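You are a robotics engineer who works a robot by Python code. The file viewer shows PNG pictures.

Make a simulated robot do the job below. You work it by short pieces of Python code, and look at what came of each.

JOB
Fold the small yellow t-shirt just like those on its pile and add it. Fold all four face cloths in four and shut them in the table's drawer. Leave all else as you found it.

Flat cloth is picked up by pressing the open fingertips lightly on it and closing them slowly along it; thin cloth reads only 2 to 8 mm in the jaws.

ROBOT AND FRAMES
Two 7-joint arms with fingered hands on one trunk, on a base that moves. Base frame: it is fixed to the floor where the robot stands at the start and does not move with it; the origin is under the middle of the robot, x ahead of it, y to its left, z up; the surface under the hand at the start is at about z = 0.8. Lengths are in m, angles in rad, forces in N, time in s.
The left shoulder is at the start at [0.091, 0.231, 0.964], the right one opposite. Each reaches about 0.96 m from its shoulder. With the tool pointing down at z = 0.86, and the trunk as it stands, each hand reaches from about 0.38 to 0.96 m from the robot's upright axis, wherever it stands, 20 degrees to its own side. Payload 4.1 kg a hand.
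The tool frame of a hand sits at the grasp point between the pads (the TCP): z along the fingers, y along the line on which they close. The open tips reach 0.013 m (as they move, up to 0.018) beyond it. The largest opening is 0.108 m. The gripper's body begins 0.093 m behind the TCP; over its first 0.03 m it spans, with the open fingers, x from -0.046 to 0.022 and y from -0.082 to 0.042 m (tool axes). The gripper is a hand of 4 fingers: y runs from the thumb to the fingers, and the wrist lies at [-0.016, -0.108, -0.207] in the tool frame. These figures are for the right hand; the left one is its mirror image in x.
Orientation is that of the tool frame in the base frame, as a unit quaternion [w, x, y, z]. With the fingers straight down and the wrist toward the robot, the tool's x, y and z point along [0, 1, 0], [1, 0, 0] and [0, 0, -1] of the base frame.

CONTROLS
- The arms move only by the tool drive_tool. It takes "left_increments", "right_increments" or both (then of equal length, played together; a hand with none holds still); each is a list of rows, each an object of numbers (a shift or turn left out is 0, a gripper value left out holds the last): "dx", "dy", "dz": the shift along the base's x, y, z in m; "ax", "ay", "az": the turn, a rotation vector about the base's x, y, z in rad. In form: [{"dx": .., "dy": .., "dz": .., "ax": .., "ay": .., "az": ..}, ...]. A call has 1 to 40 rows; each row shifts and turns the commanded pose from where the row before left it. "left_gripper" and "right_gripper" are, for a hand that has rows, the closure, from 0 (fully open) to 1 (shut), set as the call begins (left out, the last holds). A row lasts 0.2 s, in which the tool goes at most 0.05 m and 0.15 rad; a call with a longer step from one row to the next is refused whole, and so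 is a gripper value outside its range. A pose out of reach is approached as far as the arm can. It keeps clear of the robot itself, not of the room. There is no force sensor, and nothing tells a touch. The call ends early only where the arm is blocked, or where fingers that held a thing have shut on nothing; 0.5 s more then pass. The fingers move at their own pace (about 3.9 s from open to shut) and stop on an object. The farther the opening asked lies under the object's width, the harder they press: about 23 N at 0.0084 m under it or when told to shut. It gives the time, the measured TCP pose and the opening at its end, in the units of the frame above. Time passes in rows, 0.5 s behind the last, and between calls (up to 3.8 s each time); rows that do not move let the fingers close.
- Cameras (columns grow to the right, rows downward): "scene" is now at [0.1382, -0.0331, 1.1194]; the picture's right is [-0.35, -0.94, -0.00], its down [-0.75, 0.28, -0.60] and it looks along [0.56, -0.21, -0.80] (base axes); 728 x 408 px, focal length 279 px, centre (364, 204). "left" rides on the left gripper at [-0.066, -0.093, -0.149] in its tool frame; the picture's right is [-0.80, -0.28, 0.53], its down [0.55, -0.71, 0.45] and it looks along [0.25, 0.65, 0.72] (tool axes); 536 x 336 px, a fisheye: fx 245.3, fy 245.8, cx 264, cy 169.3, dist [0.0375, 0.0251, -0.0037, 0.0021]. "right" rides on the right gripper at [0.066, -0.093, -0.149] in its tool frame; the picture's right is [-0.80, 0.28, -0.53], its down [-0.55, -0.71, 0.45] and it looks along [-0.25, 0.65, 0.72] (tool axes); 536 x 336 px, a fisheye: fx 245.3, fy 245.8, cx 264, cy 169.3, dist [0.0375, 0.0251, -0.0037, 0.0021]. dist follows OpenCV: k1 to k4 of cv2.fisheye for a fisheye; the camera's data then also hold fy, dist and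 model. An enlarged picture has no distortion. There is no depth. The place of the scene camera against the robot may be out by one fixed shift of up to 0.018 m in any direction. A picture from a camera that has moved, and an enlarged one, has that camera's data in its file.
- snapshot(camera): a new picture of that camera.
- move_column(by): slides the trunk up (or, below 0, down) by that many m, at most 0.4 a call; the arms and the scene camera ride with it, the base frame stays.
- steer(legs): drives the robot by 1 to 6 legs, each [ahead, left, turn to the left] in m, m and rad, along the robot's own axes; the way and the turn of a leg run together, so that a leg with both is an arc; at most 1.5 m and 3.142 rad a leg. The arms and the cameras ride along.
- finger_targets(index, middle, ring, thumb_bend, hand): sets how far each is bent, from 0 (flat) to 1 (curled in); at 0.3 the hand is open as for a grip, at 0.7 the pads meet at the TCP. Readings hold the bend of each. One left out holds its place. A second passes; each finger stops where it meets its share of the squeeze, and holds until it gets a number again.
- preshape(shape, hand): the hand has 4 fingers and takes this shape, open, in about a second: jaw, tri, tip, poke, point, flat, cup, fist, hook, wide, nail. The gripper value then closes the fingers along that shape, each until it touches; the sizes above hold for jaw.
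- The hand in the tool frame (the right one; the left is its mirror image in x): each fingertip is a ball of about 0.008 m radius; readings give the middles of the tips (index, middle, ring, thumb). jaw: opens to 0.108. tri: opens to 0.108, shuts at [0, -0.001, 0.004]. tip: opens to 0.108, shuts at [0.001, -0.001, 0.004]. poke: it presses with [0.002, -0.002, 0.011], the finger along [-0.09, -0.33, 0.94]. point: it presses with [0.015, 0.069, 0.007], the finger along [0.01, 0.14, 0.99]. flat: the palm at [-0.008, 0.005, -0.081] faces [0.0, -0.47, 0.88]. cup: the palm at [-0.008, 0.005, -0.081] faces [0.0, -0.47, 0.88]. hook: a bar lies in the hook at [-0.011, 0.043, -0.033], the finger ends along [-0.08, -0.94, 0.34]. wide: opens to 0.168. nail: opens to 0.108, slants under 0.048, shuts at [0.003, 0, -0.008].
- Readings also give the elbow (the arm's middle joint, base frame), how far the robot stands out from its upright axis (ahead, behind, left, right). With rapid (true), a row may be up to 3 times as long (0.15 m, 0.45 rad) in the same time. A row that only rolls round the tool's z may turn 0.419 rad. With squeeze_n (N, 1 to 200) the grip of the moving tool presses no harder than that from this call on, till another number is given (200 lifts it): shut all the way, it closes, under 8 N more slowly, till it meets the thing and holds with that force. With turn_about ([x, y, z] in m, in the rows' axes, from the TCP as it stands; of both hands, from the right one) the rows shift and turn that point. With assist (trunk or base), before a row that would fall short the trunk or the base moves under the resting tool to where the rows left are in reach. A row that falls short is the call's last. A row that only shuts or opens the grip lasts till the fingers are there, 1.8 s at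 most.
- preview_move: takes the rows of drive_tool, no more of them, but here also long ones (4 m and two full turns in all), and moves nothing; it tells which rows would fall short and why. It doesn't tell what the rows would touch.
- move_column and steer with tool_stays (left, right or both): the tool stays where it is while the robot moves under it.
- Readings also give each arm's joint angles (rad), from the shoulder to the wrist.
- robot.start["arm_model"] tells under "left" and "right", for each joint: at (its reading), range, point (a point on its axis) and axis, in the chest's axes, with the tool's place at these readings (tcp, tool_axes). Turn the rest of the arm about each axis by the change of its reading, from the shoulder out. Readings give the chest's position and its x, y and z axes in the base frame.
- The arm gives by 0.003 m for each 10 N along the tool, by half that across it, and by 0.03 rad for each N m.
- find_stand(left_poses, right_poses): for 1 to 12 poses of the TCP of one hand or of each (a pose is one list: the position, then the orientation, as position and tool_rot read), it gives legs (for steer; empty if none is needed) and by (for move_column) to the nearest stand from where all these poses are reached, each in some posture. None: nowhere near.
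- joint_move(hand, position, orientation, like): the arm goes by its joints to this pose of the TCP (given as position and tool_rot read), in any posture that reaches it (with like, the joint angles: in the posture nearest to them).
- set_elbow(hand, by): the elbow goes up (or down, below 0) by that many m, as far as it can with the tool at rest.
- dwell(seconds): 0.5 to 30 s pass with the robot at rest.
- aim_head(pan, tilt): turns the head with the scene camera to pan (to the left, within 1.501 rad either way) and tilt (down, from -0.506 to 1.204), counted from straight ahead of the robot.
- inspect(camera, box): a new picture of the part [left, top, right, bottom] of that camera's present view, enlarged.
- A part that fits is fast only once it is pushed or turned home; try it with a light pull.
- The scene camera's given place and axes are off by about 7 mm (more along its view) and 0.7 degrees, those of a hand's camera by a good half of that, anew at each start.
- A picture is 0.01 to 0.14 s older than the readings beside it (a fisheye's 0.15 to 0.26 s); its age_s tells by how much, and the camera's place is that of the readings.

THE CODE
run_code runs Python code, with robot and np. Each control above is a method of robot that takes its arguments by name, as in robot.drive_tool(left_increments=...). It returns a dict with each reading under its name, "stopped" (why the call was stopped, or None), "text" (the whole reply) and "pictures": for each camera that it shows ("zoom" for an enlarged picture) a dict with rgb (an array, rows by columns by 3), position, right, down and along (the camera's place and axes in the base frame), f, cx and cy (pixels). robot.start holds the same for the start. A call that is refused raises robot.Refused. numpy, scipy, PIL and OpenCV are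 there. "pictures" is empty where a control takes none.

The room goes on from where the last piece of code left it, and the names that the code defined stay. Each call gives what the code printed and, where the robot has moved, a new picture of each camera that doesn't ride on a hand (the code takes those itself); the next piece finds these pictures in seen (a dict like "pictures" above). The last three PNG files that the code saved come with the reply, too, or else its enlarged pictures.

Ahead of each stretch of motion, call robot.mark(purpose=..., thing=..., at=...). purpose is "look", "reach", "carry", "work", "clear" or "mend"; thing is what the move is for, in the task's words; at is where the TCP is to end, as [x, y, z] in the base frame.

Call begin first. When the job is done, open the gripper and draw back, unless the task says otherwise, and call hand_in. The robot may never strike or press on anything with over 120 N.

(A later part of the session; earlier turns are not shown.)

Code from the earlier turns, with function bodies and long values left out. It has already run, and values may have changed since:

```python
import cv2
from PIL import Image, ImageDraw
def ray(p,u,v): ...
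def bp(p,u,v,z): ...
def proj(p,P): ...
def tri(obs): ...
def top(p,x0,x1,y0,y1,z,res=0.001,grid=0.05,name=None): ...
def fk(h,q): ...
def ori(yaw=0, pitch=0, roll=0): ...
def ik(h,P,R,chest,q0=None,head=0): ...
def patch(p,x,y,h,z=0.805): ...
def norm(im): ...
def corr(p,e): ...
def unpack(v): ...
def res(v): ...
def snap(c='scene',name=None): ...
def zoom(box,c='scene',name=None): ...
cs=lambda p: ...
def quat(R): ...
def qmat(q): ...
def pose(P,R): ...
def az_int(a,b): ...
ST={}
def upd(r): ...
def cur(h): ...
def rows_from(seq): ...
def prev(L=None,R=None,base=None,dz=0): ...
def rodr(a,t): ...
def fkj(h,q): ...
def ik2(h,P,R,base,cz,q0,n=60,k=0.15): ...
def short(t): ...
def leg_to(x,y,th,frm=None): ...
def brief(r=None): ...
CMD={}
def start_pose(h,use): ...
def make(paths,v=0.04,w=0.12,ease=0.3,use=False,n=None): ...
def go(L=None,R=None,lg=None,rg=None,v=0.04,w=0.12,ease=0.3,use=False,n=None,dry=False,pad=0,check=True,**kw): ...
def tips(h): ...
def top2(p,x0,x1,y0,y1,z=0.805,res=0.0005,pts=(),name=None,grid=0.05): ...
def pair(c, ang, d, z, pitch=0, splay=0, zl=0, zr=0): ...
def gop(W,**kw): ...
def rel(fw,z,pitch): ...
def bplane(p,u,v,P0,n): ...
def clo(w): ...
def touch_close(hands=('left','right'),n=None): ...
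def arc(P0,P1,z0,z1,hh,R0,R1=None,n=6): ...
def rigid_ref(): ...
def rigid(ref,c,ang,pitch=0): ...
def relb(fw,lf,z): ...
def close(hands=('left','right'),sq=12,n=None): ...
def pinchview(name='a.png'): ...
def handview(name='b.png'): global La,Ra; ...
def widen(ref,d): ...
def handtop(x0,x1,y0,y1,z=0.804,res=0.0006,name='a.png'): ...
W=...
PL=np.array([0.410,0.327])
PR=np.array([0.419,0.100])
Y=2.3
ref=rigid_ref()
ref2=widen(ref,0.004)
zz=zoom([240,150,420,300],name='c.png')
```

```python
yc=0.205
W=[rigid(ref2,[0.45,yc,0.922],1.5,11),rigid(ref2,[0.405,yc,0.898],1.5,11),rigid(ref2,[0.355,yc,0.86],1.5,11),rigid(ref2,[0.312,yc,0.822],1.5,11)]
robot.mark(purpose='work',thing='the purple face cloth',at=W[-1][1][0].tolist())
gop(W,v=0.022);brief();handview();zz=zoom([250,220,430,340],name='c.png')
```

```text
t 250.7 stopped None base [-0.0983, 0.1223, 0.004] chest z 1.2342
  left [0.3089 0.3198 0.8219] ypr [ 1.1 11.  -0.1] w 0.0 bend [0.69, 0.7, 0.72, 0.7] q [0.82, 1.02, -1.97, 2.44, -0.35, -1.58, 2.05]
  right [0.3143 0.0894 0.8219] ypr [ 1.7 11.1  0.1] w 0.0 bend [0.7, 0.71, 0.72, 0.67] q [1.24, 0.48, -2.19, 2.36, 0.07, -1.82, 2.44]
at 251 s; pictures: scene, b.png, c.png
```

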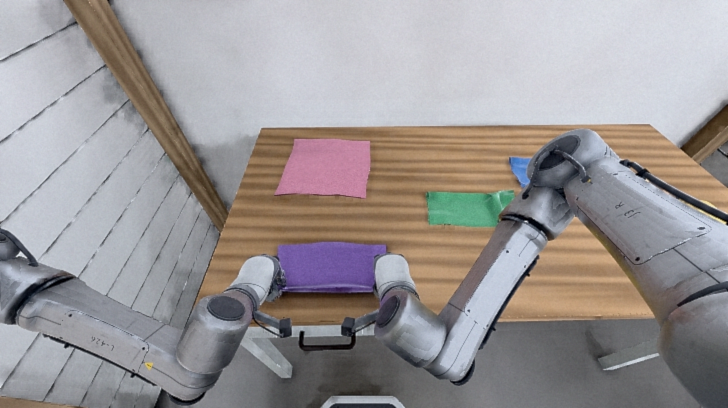

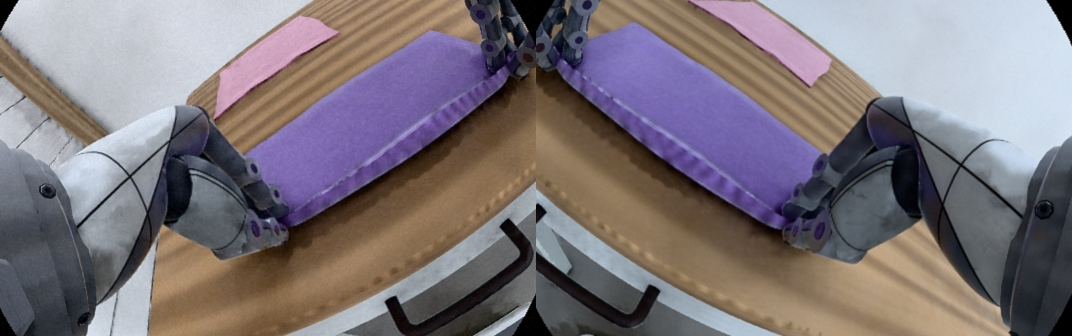

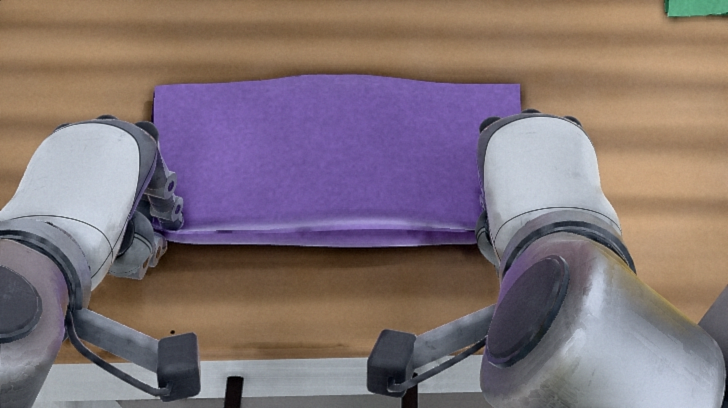

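```python
hL=zoom([376,196,536,336],'left');hR=zoom([0,196,160,336],'right');Image.fromarray(np.hstack([hL['rgb'],hR['rgb']])).save('h.png')
robot.mark(purpose='clear',thing='the purple face cloth',at=[0.33,0.09,0.89])
gop([rigid(ref2,[0.299,yc,0.824],1.5,6)],lg=clo(0.045),rg=clo(0.045),n=6,ease=0)
PL=np.array([0.738,0.360]);PR=np.array([0.729,0.132]);Y=-2.3
W=[rigid(ref2,[0.277,yc,0.828],1.5,2),rigid(ref2,[0.29,yc,0.875],1.5,0),pair([0.50,0.225],0,0.23,0.93)]
robot.mark(purpose='reach',thing='the pink face cloth',at=[*PR,0.811])
go(L=[w[0] for w in W]+[([*(PL-[0.04,0]),0.885],ori(Y)),([*PL,0.835],ori(Y))],R=[w[1] for w in W]+[([*(PR-[0.04,0]),0.885],ori(Y)),([*PR,0.835],ori(Y))],v=0.035);brief()
handview('x.png');handtop(0.56,0.92,0.07,0.43);zz=zoom([250,220,430,340]);top2(zz,0.24,0.5,0.03,0.39,z=0.806,name='c.png');
```

```text
Traceback (most recent call last):
  File "code92", line 8, in <module>
    go(L=[w[0] for w in W]+[([*(PL-[0.04,0]),0.885],ori(Y)),([*PL,0.835],ori(Y))],R=[w[1] for w in W]+[([*(PR-[0.04,0]),0.885],ori(Y)),([*PR,0.835],ori(Y))],v=0.035);brief()
    ~~^^^^^^^^^^^^^^^^^^^^^^^^^^^^^^^^^^^^^^^^^^^^^^^^^^^^^^^^^^^^^^^^^^^^^^^^^^^^^^^^^^^^^^^^^^^^^^^^^^^^^^^^^^^^^^^^^^^^^^^^^^^^^^^^^^^^^^^^^^^^^^^^^^^^^^^^^^^^^^^
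  File "code16", line 38, in go
    if 'every row is in reach' not in t: raise RuntimeError(t)
                                         ^^^^^^^^^^^^^^^^^^^^^
RuntimeError: left hand would fall short: row 2, 3 (row 2: the arm would meet the robot's body; short by 0.004 m and 0.0 rad; another posture of the arm reaches the last pose; with assist the robot looks for a place from which the rows are in r
at 252 s; pictures: scene, h.png
```

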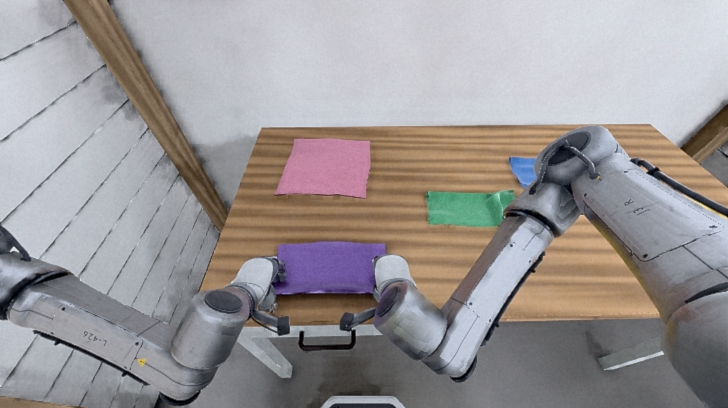

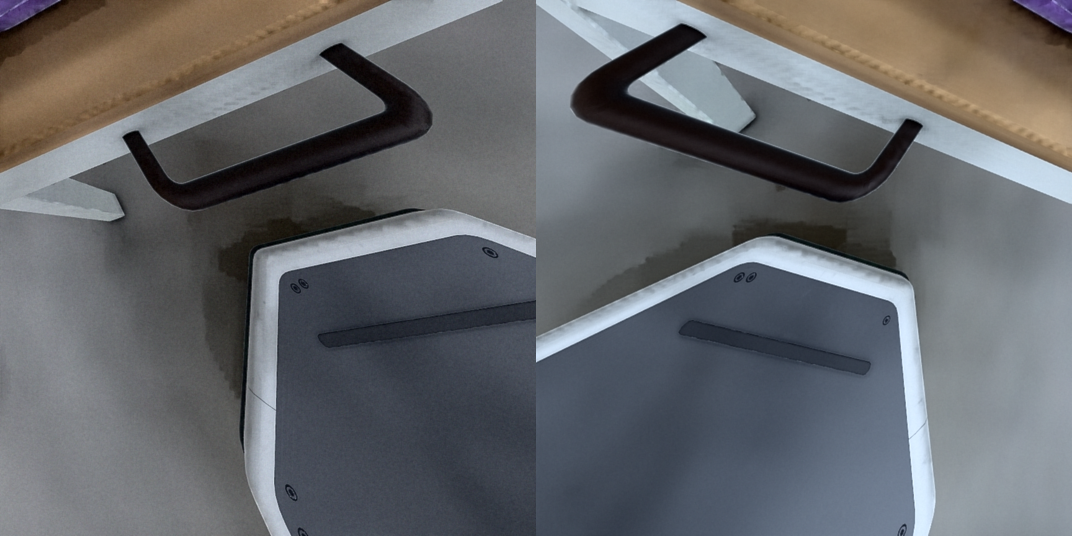

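```python
W=[rigid(ref2,[0.292,yc,0.834],1.5,-2),rigid(ref2,[0.315,yc,0.88],1.5,-3),pair([0.50,0.225],0,0.23,0.93)]
go(L=[w[0] for w in W]+[([*(PL-[0.04,0]),0.885],ori(Y)),([*PL,0.835],ori(Y))],R=[w[1] for w in W]+[([*(PR-[0.04,0]),0.885],ori(Y)),([*PR,0.835],ori(Y))],v=0.035);brief()
handview('x.png');handtop(0.56,0.92,0.07,0.43);zz=zoom([250,220,430,340]);top2(zz,0.24,0.5,0.03,0.39,z=0.806,name='c.png');
print('root L',tri([(hL,132,136),(hR,692-536,33)]));print('root R',tri([(hL,333,52),(hR,913-536,124)]))
print('corner L',tri([(hL,178,198),(hR,592-536,100)]));print('corner R',tri([(hL,412,118),(hR,862-536,187)]))
```

```text
t 258.5 stopped None base [-0.0983, 0.1223, 0.004] chest z 1.234
  left [0.7379 0.3598 0.8346] ypr [-2.1 -0.2  0.1] w 0.0462 bend [0.53, 0.53, 0.53, 0.51] q [0.82, 0.26, -0.3, 1.03, 0.29, -1.12, 0.34]
  right [0.7296 0.1328 0.8345] ypr [-2.3  0.1 -0.2] w 0.0447 bend [0.54, 0.53, 0.53, 0.53] q [1.42, 0.27, -1.84, 0.97, 0.98, -0.79, 1.49]
root L (array([0.24067596, 0.27356786, 0.72365301]), [array([1.3, 2.1]), array([ 3.1, -2.1])])
root R (array([0.24426109, 0.1538314 , 0.72169802]), [array([2.1, 1.6]), array([ 1.1, -1.7])])
corner L (array([0.20672315, 0.26851608, 0.72462112]), [array([2.3, 3.6]), array([ 5.9, -3.7])])
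corner R (array([0.2106638 , 0.15620132, 0.71816162]), [array([2.3, 1.6]), array([ 1.2, -1.7])])
at 258 s; pictures: scene, x.png, a.png, c.png
```

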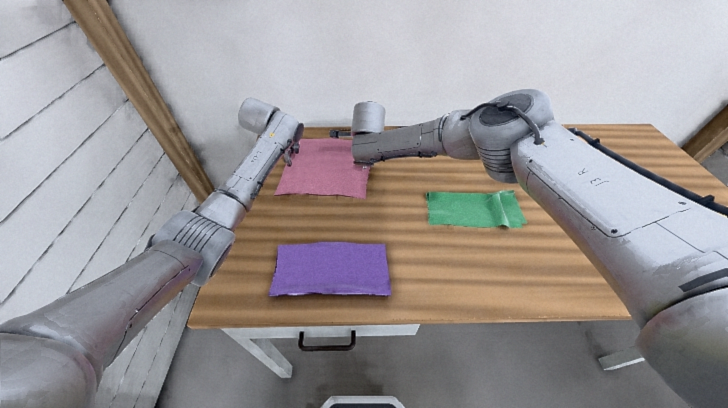

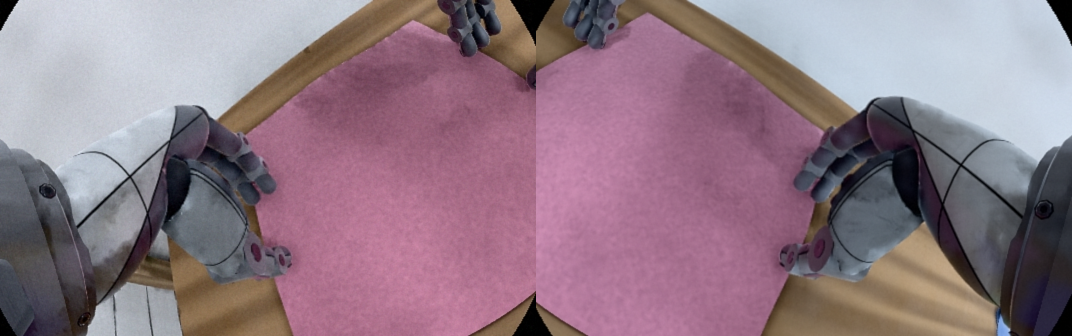

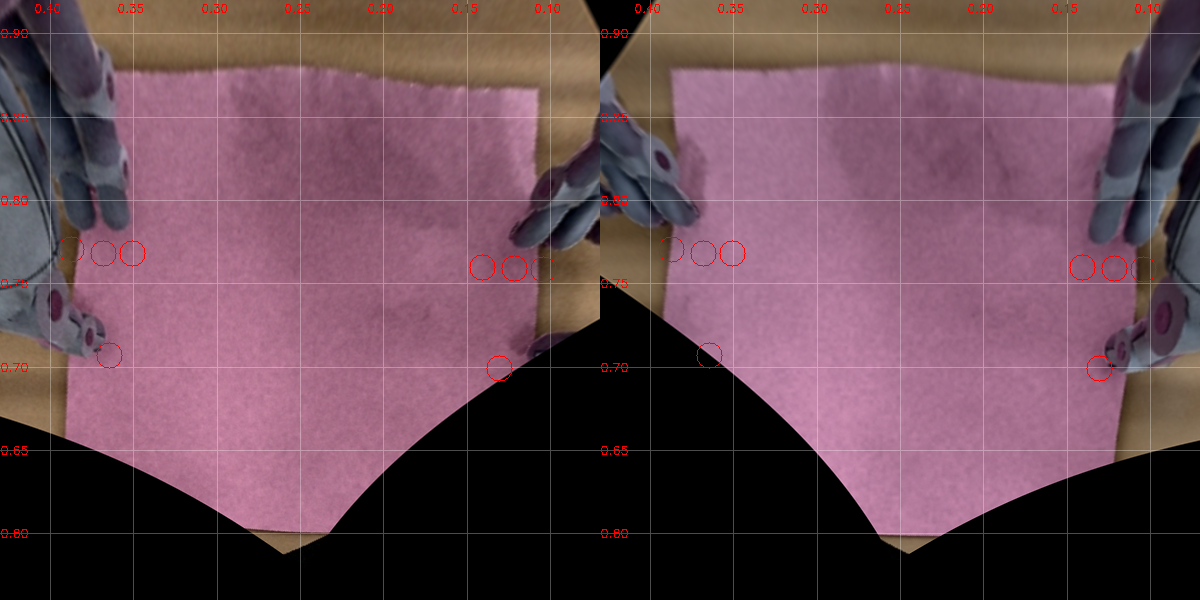

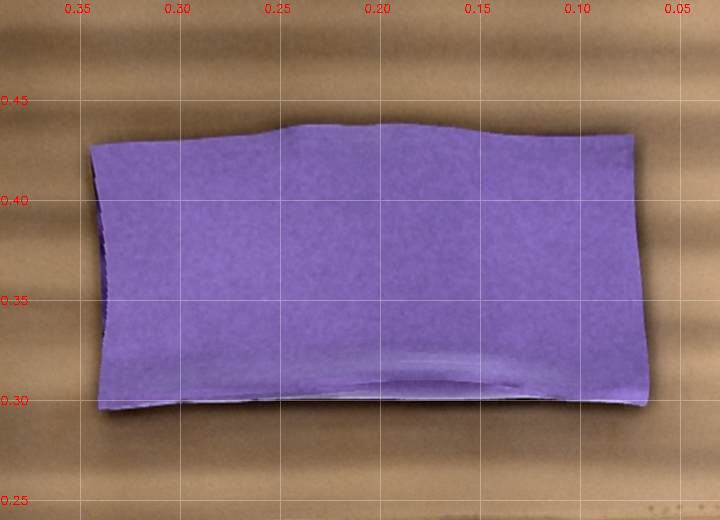

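```python
print(ST['left_elbow'],ST['right_elbow'])
yc=-0.115
W=[pair([0.7335,0.246],-2.3,0.228,0.811),pair([0.7335,0.246],-2.3,0.228,0.85),pair([0.71,0.22],-1,0.232,0.96),pair([0.60,0.02],1,0.232,0.985),pair([0.475,yc],1.5,0.232,0.955,pitch=10),pair([0.44,yc],1.5,0.232,0.922,pitch=11),pair([0.305,yc],1.5,0.232,0.822,pitch=11),pair([0.285,yc],1.5,0.232,0.83,pitch=0)]
print(robot.preview_move(left_increments=rows_from([cur('left')]+[w[0] for w in W]),right_increments=rows_from([cur('right')]+[w[1] for w in W])))
```

```text
[0.29, 0.416, 1.007] [0.372, -0.084, 1.175]
{'stopped': None, 'text': 'every row is in reach\nleft fingertips at the last pose, as now bent (base frame): [[0.312, -0.006, 0.827], [0.311, 0.012, 0.827], [0.312, 0.03, 0.831], [0.251, 0.004, 0.828]]\nright fingertips at the last pose, as now bent (base frame): [[0.317, -0.222, 0.827], [0.317, -0.241, 0.827], [0.318, -0.259, 0.83], [0.257, -0.236, 0.828]]', 'every row is in reach': '', 'left fingertips at the last pose, as now bent (base frame)': [[0.312, -0.006, 0.827], [0.311, 0.012, 0.827], [0.312, 0.03, 0.831], [0.251, 0.004, 0.828]], 'right fingertips at the last pose, as now bent (base frame)': [[0.317, -0.222, 0.827], [0.317, -0.241, 0.827], [0.318, -0.259, 0.83], [0.257, -0.236, 0.828]], 'pictures': {}}
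at 258 s; pictures: scene
```

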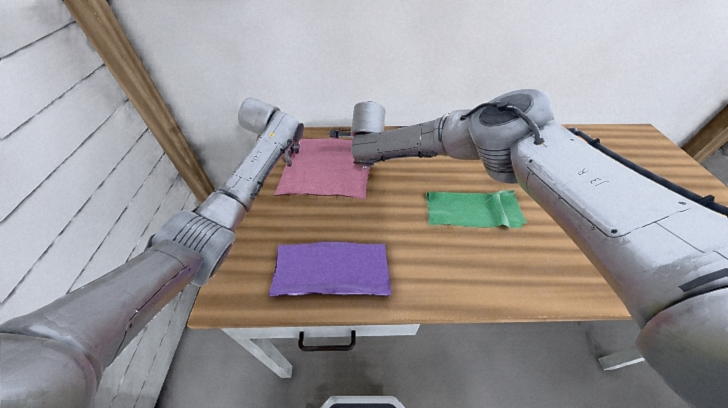

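```python
go(L=[([*PL,0.8115],ori(Y))],R=[([*PR,0.8115],ori(Y))],v=0.009);brief()
robot.mark(purpose='work',thing='the pink face cloth',at=[0.46,-0.23,0.955])
close();ref=rigid_ref();ref2=widen(ref,0.004)
gop([rigid(ref,ref['c']+[0,0,0.035],ref['ang']),rigid(ref2,[0.72,0.235,0.95],-1,2),rigid(ref2,[0.61,0.05,0.985],1,6),rigid(ref2,[0.465,yc,0.958],1.5,10)],v=0.032);brief();print(ST['left_elbow'])
handview();zz=zoom([380,150,600,320],name='c.png')
```

```text
t 259.5 stopped None base [-0.0983, 0.1223, 0.004] chest z 1.2343
  left [0.738  0.3604 0.8148] ypr [-2.4  0.6  0.1] w 0.0468 bend [0.54, 0.54, 0.53, 0.51] q [0.82, 0.26, -0.31, 0.97, 0.29, -1.05, 0.33]
  right [0.7292 0.1313 0.8155] ypr [-2.3  0.2 -0.1] w 0.045 bend [0.54, 0.53, 0.53, 0.53] q [1.38, 0.24, -1.84, 0.9, 0.97, -0.76, 1.48]
t 267.8 stopped None base [-0.0983, 0.1223, 0.004] chest z 1.2335
  left [4.612e-01 2.000e-04 9.536e-01] ypr [1.5 9.9 0.4] w 0.0 bend [0.69, 0.7, 0.71, 0.7] q [1.06, 0.17, -1.29, 1.89, 0.23, -1.89, 1.63]
  right [ 0.4674 -0.2327  0.954 ] ypr [ 1.1 10.2  0.4] w 0.0 bend [0.7, 0.71, 0.72, 0.68] q [1.23, 1.6, -1.87, 2.28, 0.11, -0.74, 1.8]
[0.324, 0.341, 1.052]
at 270 s; pictures: scene, b.png, c.png
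```

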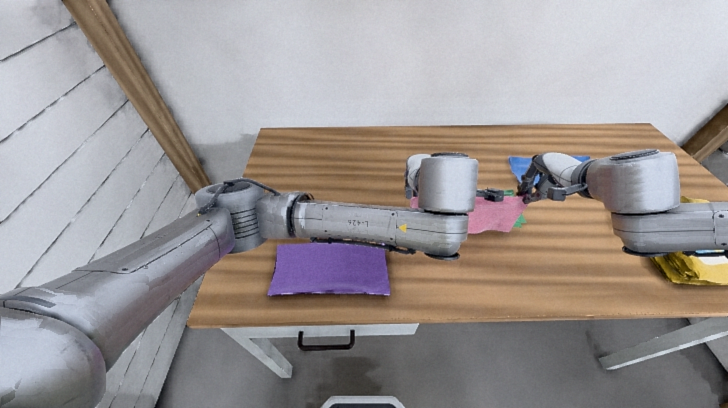

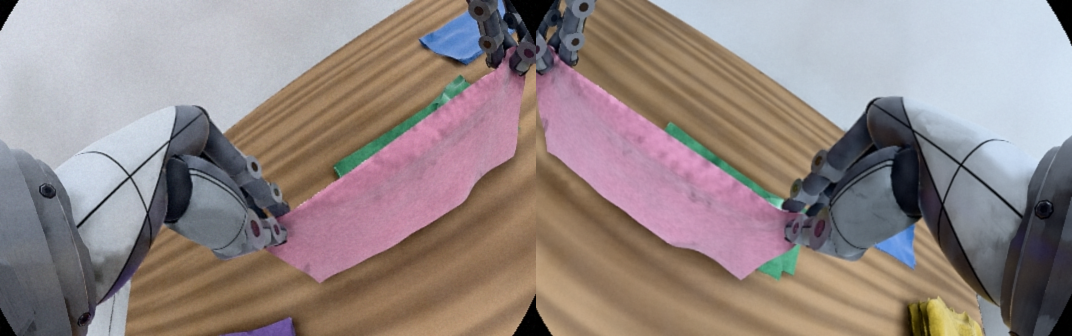

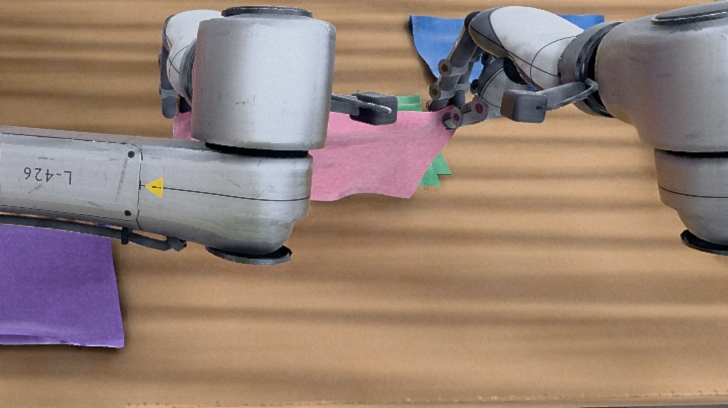

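```python
W=[rigid(ref2,[0.435,yc,0.923],1.5,11),rigid(ref2,[0.392,yc,0.898],1.5,11),rigid(ref2,[0.345,yc,0.86],1.5,11),rigid(ref2,[0.305,yc,0.822],1.5,11)]
W3=[rigid(ref2,[0.292,yc,0.824],1.5,5),rigid(ref2,[0.283,yc,0.834],1.5,-2),rigid(ref2,[0.305,yc,0.885],1.5,-3)]
t=short(prev([w[0] for w in W+W3],[w[1] for w in W+W3]));print(t)
robot.mark(purpose='work',thing='the pink face cloth',at=W[-1][1][0].tolist())
gop(W,v=0.022);brief();print(ST['left_elbow']);handview()
if 'every row' in t:
    robot.mark(purpose='clear',thing='the pink face cloth',at=W3[-1][1][0].tolist())
    gop(W3[:1],lg=clo(0.045),rg=clo(0.045),n=6,ease=0);gop(W3[1:],v=0.025);brief();print(ST['left_elbow'])
zz=zoom([380,180,640,340],name='c.png')
```

```text
every row is in reach
t 273.4 stopped None base [-0.0983, 0.1223, 0.004] chest z 1.2345
  left [0.3017 0.0015 0.8225] ypr [ 1.1 11.4 -0.2] w 0.0 bend [0.7, 0.7, 0.71, 0.7] q [0.78, 0.09, -1.68, 1.96, -0.09, -1.99, 1.87]
  right [ 0.3078 -0.2303  0.8223] ypr [ 1.7 11.3 -0.1] w 0.0 bend [0.7, 0.71, 0.72, 0.68] q [0.72, 1.55, -1.92, 2.29, -0.64, -0.95, 2.19]
[0.246, 0.338, 0.957]
t 277.1 stopped None base [-0.0983, 0.1223, 0.004] chest z 1.2344
  left [0.3019 0.0013 0.8852] ypr [ 1.6 -2.8  0.4] w 0.0456 bend [0.53, 0.53, 0.53, 0.54] q [1.11, 0.15, -1.56, 2.15, 0.52, -1.99, 2.1]
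  right [ 0.308  -0.2303  0.8857] ypr [ 1.7 -2.8 -0.3] w 0.0447 bend [0.53, 0.53, 0.54, 0.53] q [1.0, 1.7, -1.96, 2.5, -0.03, -0.83, 1.8]
[0.327, 0.33, 1.061]
at 277 s; pictures: scene, b.png, c.png
```

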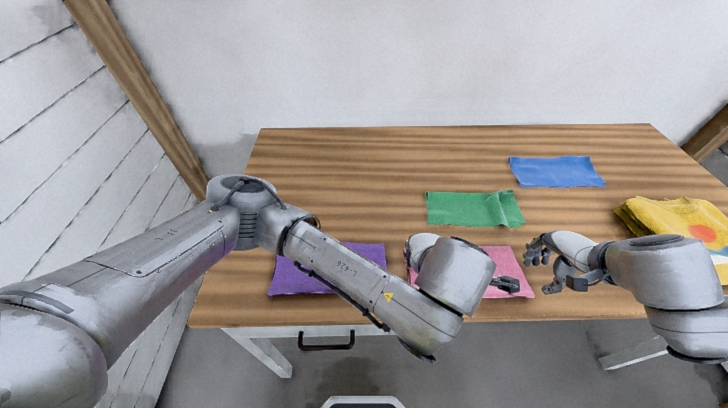

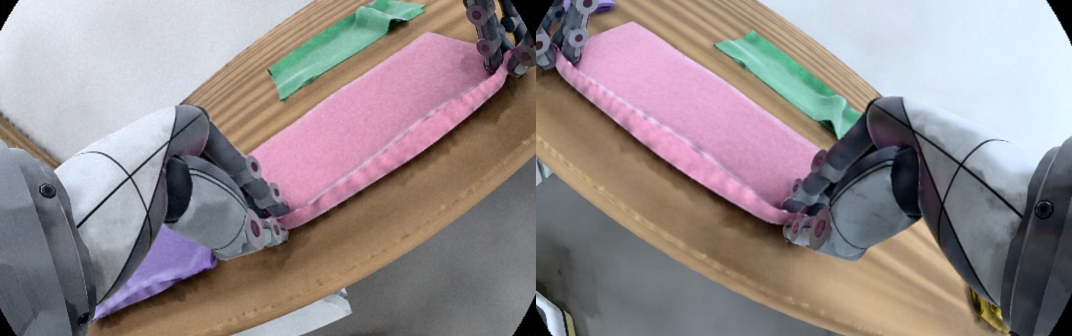

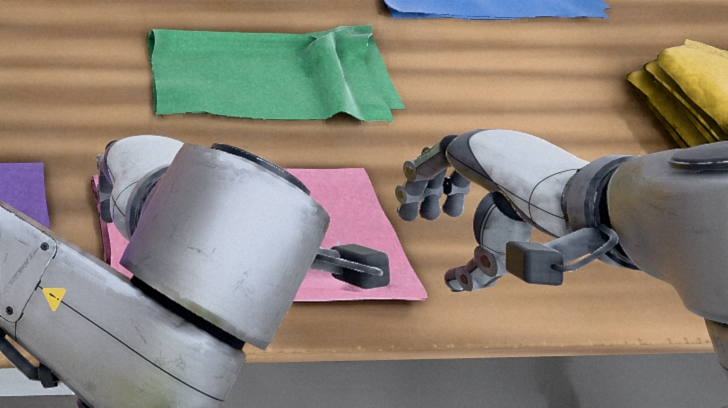

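```python
def opp(c,z,d=0.09,pitch=0,ang=0):
    # near (left, wrist to +y) and far (right, wrist to -y) hands on a ridge along x; pitch>0 tips the fingers toward +y
    a=np.radians(ang);u=np.array([np.cos(a),np.sin(a)]);c=np.array(c,float)
    return (np.r_[c-u*d/2,z],ori(ang-90,-pitch)),(np.r_[c+u*d/2,z],ori(ang+90,pitch))
HB=np.array([0.2075,0.212,0.721])
for base,dz in [((-0.15,-0.28,0.8),0),((-0.13,-0.25,0.7),0),((-0.15,-0.22,0.65),0),((-0.15,-0.25,0.7),-0.06)]:
    Lh=[([0.12,0.12,0.86],ori(10,30)),(HB+[-0.04,0,0.03],ori(1.5,55)),(HB,ori(1.5,55)),(HB-[0.27,0,0],ori(1.5,55)),(HB+[-0.31,0,0.04],ori(1.5,55)),([0.05,0.25,0.93],ori(-45,10))]
    Rh=[([0.40,-0.25,0.95],ori(60))]*6
    print(base,dz)
    for c in [(0.365,0.203),(0.36,-0.115),(0.55,-0.185)]:
        W=[opp(c,0.90),opp(c,0.812),opp(c,0.96),opp((0.13,0.3),0.96),opp((0.13,0.37),0.82),opp((0.13,0.22),0.70),opp((0.13,0.22),0.9),opp((0.13,0.06),0.82),opp((0.13,0.2),0.70)]
        print('  ',c,short(prev(Lh+[w[0] for w in W],Rh+[w[1] for w in W],base,dz))[:420])
```

```text
(-0.15, -0.28, 0.8) 0
   (0.365, 0.203) left hand would fall short: row 3, 4, 6, 7, 8, 9, 10, 11, 12, 13, 14, 15 (row 3: joint 7 at its end (1 is at the shoulder); short by 0.047 m and 0.0 rad; another posture of the arm reaches the last pose; with assist the robot look
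   (0.36, -0.115) left hand would fall short: row 3, 4, 6, 7, 8, 9, 10, 11, 12, 13, 14, 15 (row 3: joint 7 at its end (1 is at the shoulder); short by 0.047 m and 0.0 rad; another posture of the arm reaches the last pose; with assist the robot look / right hand would fall short: row 10, 11, 12, 15 (row 10: the arm would meet the other arm; short by 0.062 m and 0.0 rad; another posture of the arm reaches the last pose; with assist the 
   (0.55, -0.185) left hand would fall short: row 3, 4, 6, 7, 8, 9, 10, 11, 12, 13, 14, 15 (row 3: joint 7 at its end (1 is at the shoulder); short by 0.047 m and 0.0 rad; another posture of the arm reaches the last pose; with assist the robot look / right hand would fall short: row 10, 11, 12, 13, 15 (row 10: the arm would meet the other arm; short by 0.071 m and 0.0 rad; another posture of the arm reaches the last pose; with assist 
(-0.13, -0.25, 0.7) 0
   (0.365, 0.203) left hand would fall short: row 6, 7, 8, 9, 10, 11, 12, 13, 14, 15 (row 6: joint 3, 7 at its end (1 is at the shoulder); short by 0.126 m and 0.611 rad; another posture of the arm reaches the last pose; with assist the robot looks / right hand would fall short: row 1, 2, 3, 4, 5, 6 (row 1: joint 3, 4 at its end (1 is at the shoulder); short by 0.012 m and 0.052 rad; the last pose is in reach with the trunk moved by -
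   (0.36, -0.115) left hand would fall short: row 6, 7, 8, 9, 10, 11, 12, 13, 14, 15 (row 6: joint 3, 7 at its end (1 is at the shoulder); short by 0.126 m and 0.611 rad; another posture of the arm reaches the last pose; with assist the robot looks / right hand would fall short: row 1, 2, 3, 4, 5, 6, 10, 11, 12, 13, 15 (row 1: joint 3, 4 at its end (1 is at the shoulder); short by 0.012 m and 0.052 rad; the last pose is in reach with 
   (0.55, -0.185) left hand would fall short: row 6, 7, 8, 9, 10, 11, 12, 13, 14, 15 (row 6: joint 3, 7 at its end (1 is at the shoulder); short by 0.126 m and 0.611 rad; another posture of the arm reaches the last pose; with assist the robot looks / right hand would fall short: row 1, 2, 3, 4, 5, 6, 10, 11, 12, 13, 15 (row 1: joint 3, 4 at its end (1 is at the shoulder); short by 0.012 m and 0.052 rad; the last pose is in reach with 
(-0.15, -0.22, 0.65) 0
   (0.365, 0.203) left hand would fall short: row 6, 7, 8, 9, 10, 11, 12, 13, 14, 15 (row 6: joint 3, 7 at its end (1 is at the shoulder); short by 0.097 m and 0.471 rad; another posture of the arm reaches the last pose; with assist the robot looks
   (0.36, -0.115) left hand would fall short: row 6, 7, 8, 9, 10, 11, 12, 13, 14, 15 (row 6: joint 3, 7 at its end (1 is at the shoulder); short by 0.097 m and 0.471 rad; another posture of the arm reaches the last pose; with assist the robot looks / right hand would fall short: row 10, 11, 12, 13 (row 10: the arm would meet the other arm; short by 0.09 m and 0.0 rad; the last pose is in reach with the trunk moved by -0.1 m; with assi
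   (0.55, -0.185) left hand would fall short: row 6, 7, 8, 9, 10 (row 6: joint 3, 7 at its end (1 is at the shoulder); short by 0.097 m and 0.471 rad; another posture of the arm reaches the last pose; with assist the robot looks for a place from wh
(-0.15, -0.25, 0.7) -0.06
   (0.365, 0.203) left hand would fall short: row 6, 7, 8, 9, 10, 11, 12, 13, 14, 15 (row 6: joint 3, 7 at its end (1 is at the shoulder); short by 0.145 m and 0.698 rad; another posture of the arm reaches the last pose; with assist the robot looks / right hand would fall short: row 1, 2, 3, 4, 5, 6, 7 (row 1: joint 3, 4 at its end (1 is at the shoulder); short by 0.074 m and 0.175 rad; another posture of the arm reaches the last pose
   (0.36, -0.115) left hand would fall short: row 6, 7, 8, 9, 10, 11, 12, 13, 14, 15 (row 6: joint 3, 7 at its end (1 is at the shoulder); short by 0.145 m and 0.698 rad; another posture of the arm reaches the last pose; with assist the robot looks / right hand would fall short: row 1, 2, 3, 4, 5, 6, 7, 10, 11, 12, 15 (row 1: joint 3, 4 at its end (1 is at the shoulder); short by 0.074 m and 0.175 rad; another posture of the arm reach
   (0.55, -0.185) left hand would fall short: row 6, 7, 8, 9, 10, 11, 12, 13, 14, 15 (row 6: joint 3, 7 at its end (1 is at the shoulder); short by 0.145 m and 0.698 rad; another posture of the arm reaches the last pose; with assist the robot looks / right hand would fall short: row 1, 2, 3, 4, 5, 6, 7, 10, 11, 12, 13, 15 (row 1: joint 3, 4 at its end (1 is at the shoulder); short by 0.074 m and 0.175 rad; another posture of the arm r
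at 277 s; pictures: scene
```

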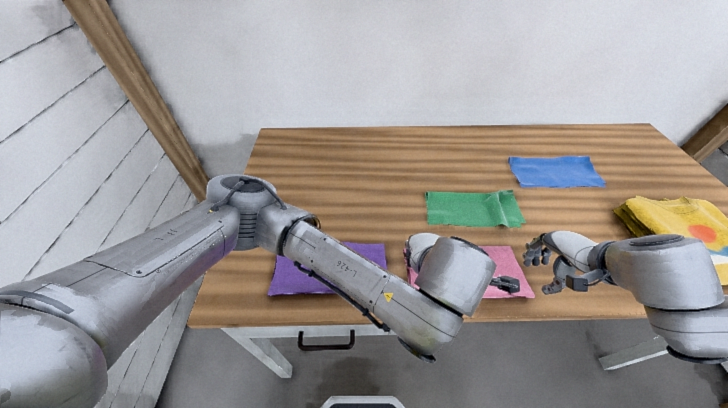

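```python
for base,dz,pt in [((-0.32,0.05,0.0),0,55),((-0.32,0.0,0.0),0,55),((-0.30,-0.05,0.0),0,50),((-0.34,0.03,0.0),0,45),((-0.32,0.03,0.0),-0.08,50),((-0.32,0.0,0.2),0,50)]:
    Lh=[([0.10,0.12,0.86],ori(0,15)),(HB+[-0.04,0,0.03],ori(1.5,pt)),(HB,ori(1.5,pt)),(HB-[0.13,0,0],ori(1.5,pt)),(HB-[0.25,0,0],ori(1.5,pt)),(HB+[-0.28,0,0.03],ori(1.5,pt)),([0.0,0.25,0.86],ori(-20,20)),([0.2,0.25,0.93],ori(-70,0))]
    print(base,dz,pt,short(prev(Lh,None,base,dz))[:300])
for base,dz in [((-0.32,0.05,0.0),0),((-0.30,0.10,0.0),0),((-0.28,0.08,0.0),0),((-0.30,0.08,0.0),-0.05),((-0.30,0.03,0.15),0)]:
    print(base,dz)
    for c in [(0.365,0.203),(0.36,-0.115)]:
        W=[pair(c,0,0.3,0.93,splay=40),opp(c,0.88),opp(c,0.812),opp(c,0.95),opp((0.14,0.3),0.95),opp((0.13,0.37),0.82),opp((0.13,0.22),0.70),opp((0.13,0.22),0.88),opp((0.13,0.06),0.82),opp((0.13,0.2),0.70)]
        print('  ',c,short(prev([w[0] for w in W],[w[1] for w in W],base,dz))[:420])
```

```text
(-0.32, 0.05, 0.0) 0 55 every row is in reach
(-0.32, 0.0, 0.0) 0 55 every row is in reach
(-0.3, -0.05, 0.0) 0 50 every row is in reach
(-0.34, 0.03, 0.0) 0 45 every row is in reach
(-0.32, 0.03, 0.0) -0.08 50 left hand would fall short: row 1, 2, 7, 8 (row 1: joint 4, 6 at its end (1 is at the shoulder); short by 0.078 m and 0.122 rad; another posture of the arm reaches the last pose; with assist the robot looks for a place from which 
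(-0.32, 0.0, 0.2) 0 50 every row is in reach
(-0.32, 0.05, 0.0) 0
   (0.365, 0.203) right hand would fall short: row 3, 4 (row 3: the arm is stretched; short by 0.046 m and 0.0 rad; another posture of the arm reaches the last pose; with assist the robot looks for a place from which the rows are in reach)
   (0.36, -0.115) every row is in reach
(-0.3, 0.1, 0.0) 0
   (0.365, 0.203) every row is in reach
   (0.36, -0.115) every row is in reach
(-0.28, 0.08, 0.0) 0
   (0.365, 0.203) every row is in reach
   (0.36, -0.115) every row is in reach
(-0.3, 0.08, 0.0) -0.05
   (0.365, 0.203) every row is in reach
   (0.36, -0.115) every row is in reach
(-0.3, 0.03, 0.15) 0
   (0.365, 0.203) every row is in reach
   (0.36, -0.115) every row is in reach
at 277 s; pictures: scene
```

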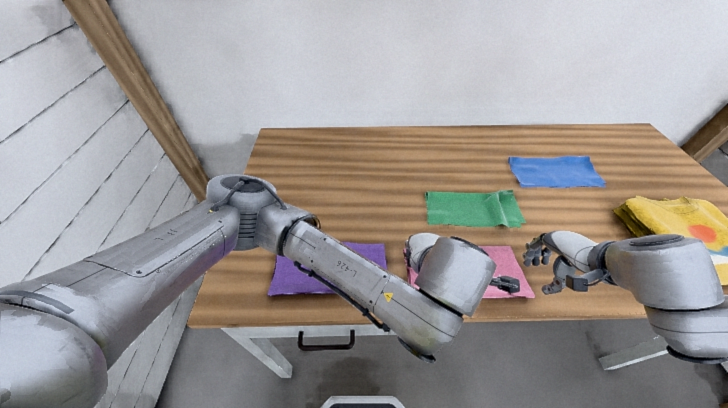

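```python
F=(-0.30,0.03,0.15);pt=52
Lh=[([0.10,0.12,0.86],ori(0,15)),(HB+[-0.04,0,0.03],ori(1.5,pt)),(HB,ori(1.5,pt)),(HB-[0.13,0,0],ori(1.5,pt)),(HB-[0.27,0,0],ori(1.5,pt)),(HB+[-0.30,0,0.03],ori(1.5,pt)),([0.0,0.25,0.86],ori(-20,20)),([0.2,0.25,0.93],ori(-70,0))]
c=(0.365,0.203);W=[opp(c,0.88),opp(c,0.812),opp(c,0.95),opp((0.14,0.3),0.95),opp((0.13,0.37),0.82),opp((0.13,0.22),0.70)]
Rh=[([0.25,-0.25,0.92],ori(30))]*len(Lh)
t=short(prev(Lh+[w[0] for w in W],Rh+[w[1] for w in W],F,0));print(t)
if 'every row' in t:
    robot.mark(purpose='reach',thing="the table's drawer",at=HB.tolist())
    upd(robot.steer(legs=[leg_to(*F)]));CMD.clear();brief();handview()
    S10=snap();zh=zoom([270,220,470,330],name='c.png')
```

```text
every row is in reach
t 279.2 stopped None base [-0.2975, 0.042, 0.142] chest z 1.2344
  left [ 0.1166 -0.0314  0.8854] ypr [ 9.8 -2.7  0.4] w 0.0459 bend [0.54, 0.53, 0.53, 0.53] q [1.11, 0.15, -1.56, 2.15, 0.52, -1.99, 2.1]
  right [ 0.1556 -0.2602  0.885 ] ypr [ 9.9 -2.7 -0.3] w 0.0447 bend [0.53, 0.53, 0.54, 0.53] q [1.0, 1.7, -1.96, 2.5, -0.04, -0.83, 1.8]
at 279 s; pictures: scene, b.png, c.png
```

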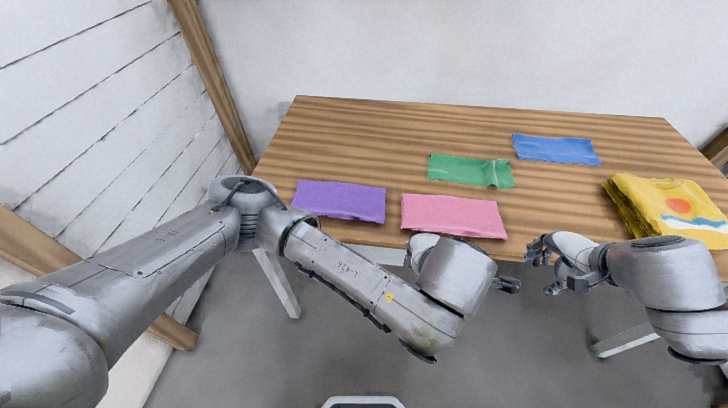

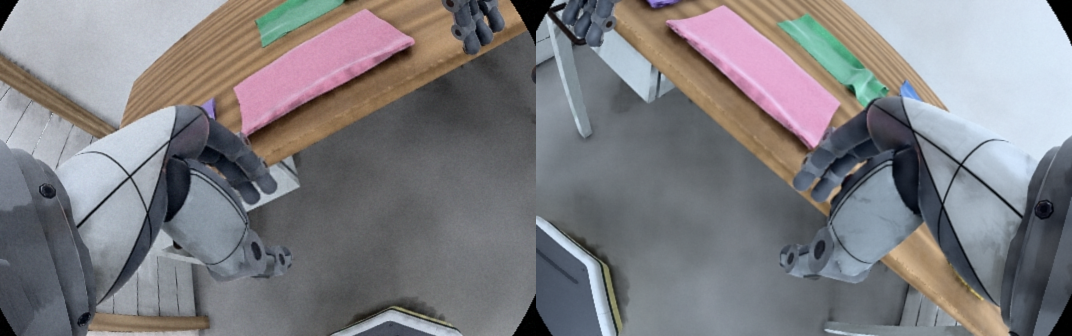

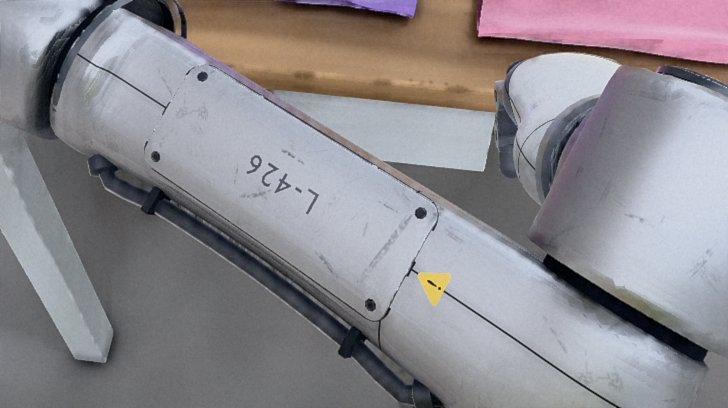

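```python
RH=ori(1.7,52);zt=RH[:,2];HG=np.array([0.2075,0.204,0.721])
robot.mark(purpose='reach',thing="the table's drawer",at=HG.tolist())
go(L=[([0.115,0.12,0.85],ori(5,20)),(HG-0.08*zt,ori(2,46)),(HG-0.04*zt,RH)],lg=clo(0.03),v=0.035);brief();print(ST['left_elbow'])
handview();zh=zoom([250,220,430,330],name='c.png');hl2=zoom([190,110,390,300],'left')
im=hl2['rgb'].copy()
for P in [[0.2067,0.2685,0.721],[0.2103,0.156,0.721],[0.2407,0.2735,0.7225],[0.244,0.154,0.7225],HG]:
    u=proj(hl2,P);cv2.circle(im,(int(u[0]),int(u[1])),5,(255,0,0),2)
for P in tips('left'):
    u=proj(hl2,P);cv2.circle(im,(int(u[0]),int(u[1])),5,(0,255,0),2)
Image.fromarray(im).save('a.png')
```

```text
t 282.5 stopped None base [-0.2974, 0.042, 0.142] chest z 1.2345
  left [0.1764 0.203  0.7451] ypr [ 1.5 51.9  0.1] w 0.0297 bend [0.59, 0.59, 0.59, 0.6] q [0.72, 0.58, -2.05, 1.64, -0.95, -1.7, 2.32]
  right [ 0.1568 -0.2593  0.8847] ypr [ 9.9 -2.8 -0.2] w 0.0447 bend [0.53, 0.53, 0.54, 0.53] q [1.0, 1.7, -1.96, 2.5, -0.04, -0.83, 1.8]
[-0.035, 0.481, 0.985]
at 283 s; pictures: scene, b.png, c.png, a.png
```

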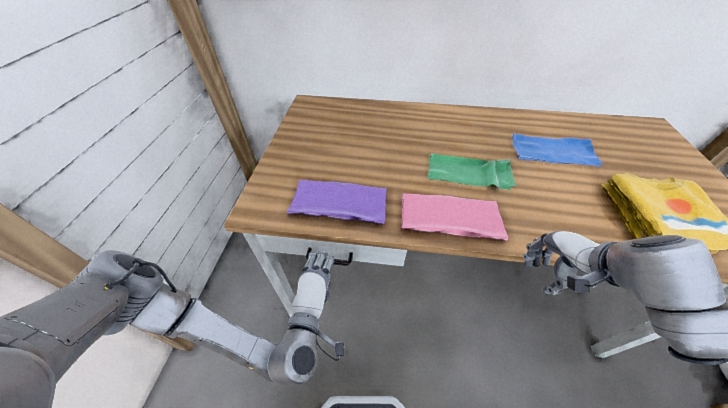

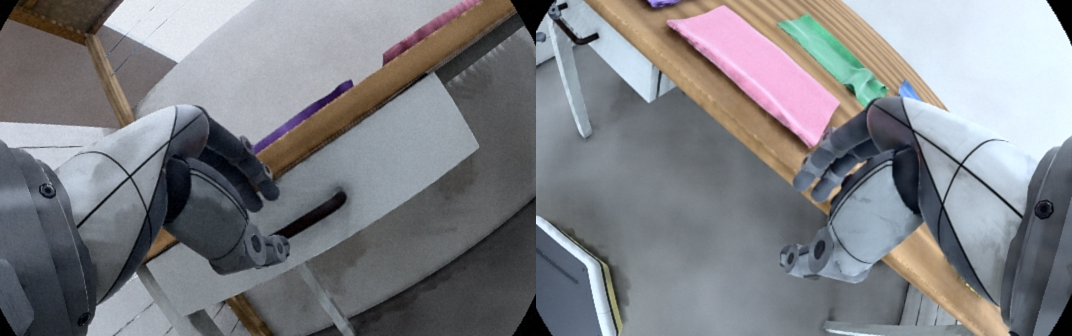

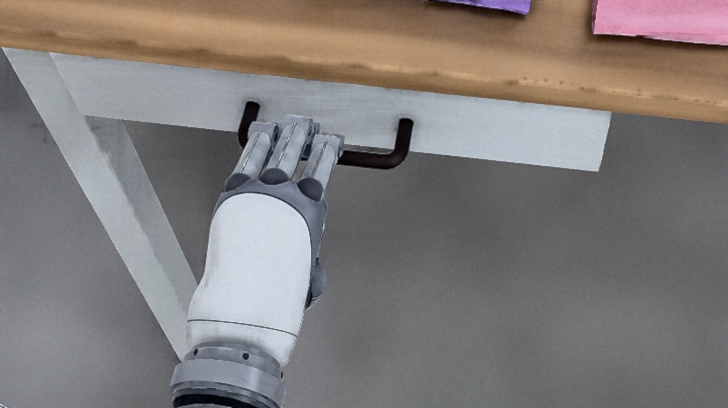

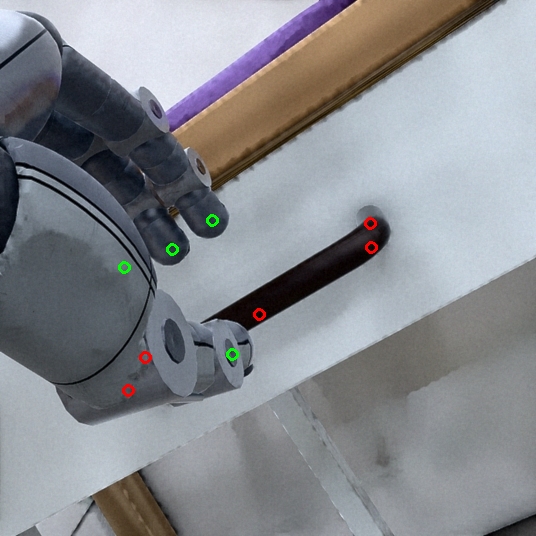

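```python
HG=np.array([0.2075,0.204,0.722]);G=HG+0.006*zt
go(L=[(G,RH)],v=0.012);brief()
close(['left'],sq=25);brief();print(ST['left_fingertips'])
ax=np.array([np.cos(np.radians(1.6)),np.sin(np.radians(1.6)),0])
robot.mark(purpose='work',thing="the table's drawer",at=(G-0.24*ax).tolist())
go(L=[(G-0.10*ax,RH)],v=0.015,ease=0.6);brief();print(G-0.1*ax,ST['left_fingertips'])
handview();zh=zoom([230,200,450,360],name='c.png')
```

```text
t 284.0 stopped None base [-0.2974, 0.042, 0.142] chest z 1.2345
  left [0.2128 0.2044 0.7187] ypr [ 1.6 51.9  0. ] w 0.0297 bend [0.59, 0.59, 0.59, 0.6] q [0.72, 0.54, -2.02, 1.49, -0.93, -1.61, 2.4]
  right [ 0.1569 -0.2593  0.8847] ypr [ 9.9 -2.8 -0.2] w 0.0447 bend [0.53, 0.53, 0.54, 0.53] q [1.0, 1.7, -1.96, 2.5, -0.04, -0.83, 1.8]
t 286.1 stopped None base [-0.2974, 0.042, 0.142] chest z 1.2344
  left [0.2145 0.205  0.716 ] ypr [ 1.4 51.6  0.2] w 0.0033 bend [0.71, 0.71, 0.69, 0.69] q [0.72, 0.54, -2.02, 1.48, -0.92, -1.6, 2.4]
  right [ 0.1573 -0.2592  0.8847] ypr [ 9.9 -2.8 -0.2] w 0.0447 bend [0.53, 0.53, 0.54, 0.53] q [1.0, 1.7, -1.96, 2.5, -0.04, -0.83, 1.8]
[[-0.0085, 0.0065, 0.0022], [0.0098, 0.0052, 0.003], [0.0283, 0.01, -0.0002], [-0.0007, -0.008, 0.0023]]
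t 288.4 stopped None base [-0.2974, 0.042, 0.142] chest z 1.2339
  left [0.1141 0.2021 0.7166] ypr [ 1.6 51.9 -0.2] w 0.0018 bend [0.7, 0.71, 0.69, 0.69] q [0.54, 0.59, -1.98, 1.6, -1.12, -1.7, 2.28]
  right [ 0.1574 -0.259   0.8847] ypr [ 9.9 -2.8 -0.2] w 0.0447 bend [0.53, 0.53, 0.54, 0.53] q [1.0, 1.7, -1.96, 2.5, -0.04, -0.83, 1.8]
[0.11226497 0.2013481  0.71830603] [[-0.0085, 0.0072, 0.0044], [0.0098, 0.0052, 0.003], [0.0283, 0.01, -0.0002], [-0.0007, -0.008, 0.0023]]
at 288 s; pictures: scene, b.png, c.png
```

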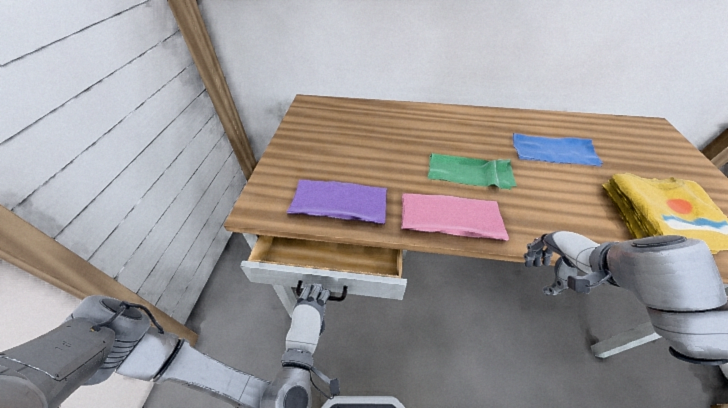

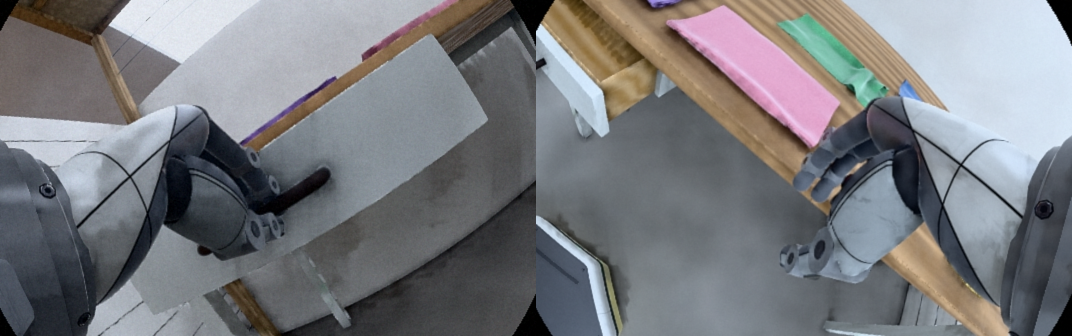

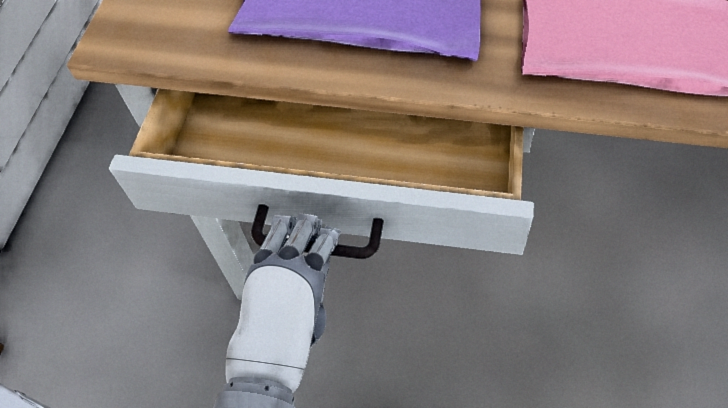

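```python
go(L=[(G-0.22*ax+[0,0,-0.001],RH)],v=0.015,ease=0.6,use=True);brief();print(G-0.22*ax,ST['left_fingertips'])
handview();zh=zoom([200,215,440,400],name='c.png')
```

```text
t 291.2 stopped None base [-0.2974, 0.042, 0.142] chest z 1.2338
  left [-0.0058  0.1987  0.7165] ypr [ 1.7 52.2  0.3] w 0.0024 bend [0.7, 0.71, 0.69, 0.69] q [0.25, 0.64, -1.89, 1.65, -1.41, -1.72, 2.18]
  right [ 0.1572 -0.2587  0.8846] ypr [ 9.9 -2.8 -0.2] w 0.0447 bend [0.53, 0.53, 0.54, 0.53] q [1.0, 1.7, -1.96, 2.5, -0.03, -0.83, 1.8]
[-0.00768824  0.1979975   0.71830603] [[-0.0091, 0.0065, 0.0028], [0.0098, 0.0052, 0.003], [0.0265, 0.0105, -0.0002], [-0.0007, -0.008, 0.0023]]
at 291 s; pictures: scene, b.png, c.png
```

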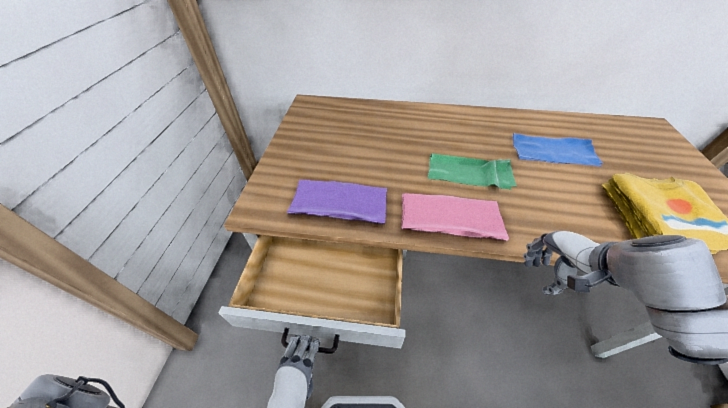

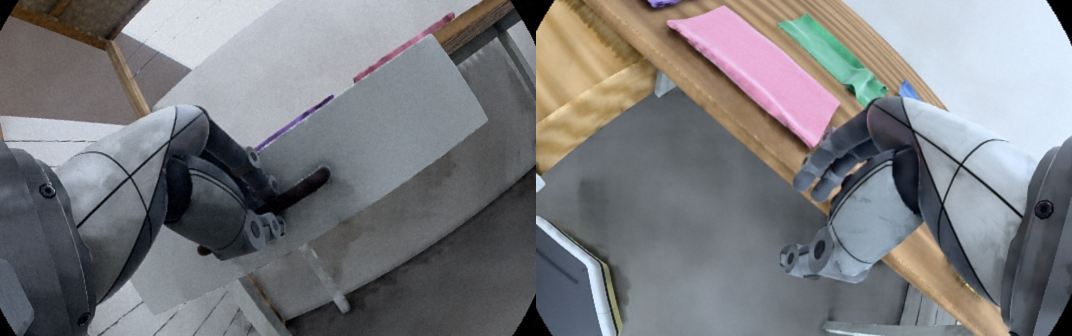

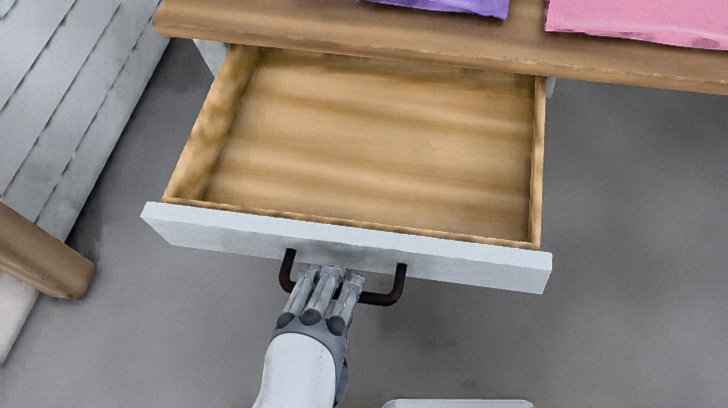

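```python
go(L=[(G-0.24*ax+[0,0,-0.001],RH)],v=0.006,ease=0.3,use=True);e=cur('left')[0]-(G-0.24*ax);print(e,ST['stopped'])
if e[0]<0.004 and not ST['stopped']:
    go(L=[(G-0.26*ax+[0,0,-0.001],RH)],v=0.006,ease=0.3,use=True);print(cur('left')[0]-(G-0.26*ax))
brief();handview();zh2=zoom([200,215,440,400],name='c.png')
```

```text
[ 0.00128044  0.00056093 -0.00200603] None
[ 0.00197265  0.00041936 -0.00200603]
t 293.8 stopped None base [-0.2974, 0.042, 0.142] chest z 1.2346
  left [-0.0457  0.1973  0.7163] ypr [ 1.6 52.3  0.2] w 0.0027 bend [0.71, 0.71, 0.7, 0.69] q [0.15, 0.65, -1.86, 1.64, -1.5, -1.71, 2.17]
  right [ 0.1571 -0.2587  0.8847] ypr [ 9.9 -2.8 -0.4] w 0.0447 bend [0.53, 0.53, 0.54, 0.53] q [1.0, 1.7, -1.96, 2.5, -0.04, -0.83, 1.8]
at 294 s; pictures: scene, b.png, c.png
```

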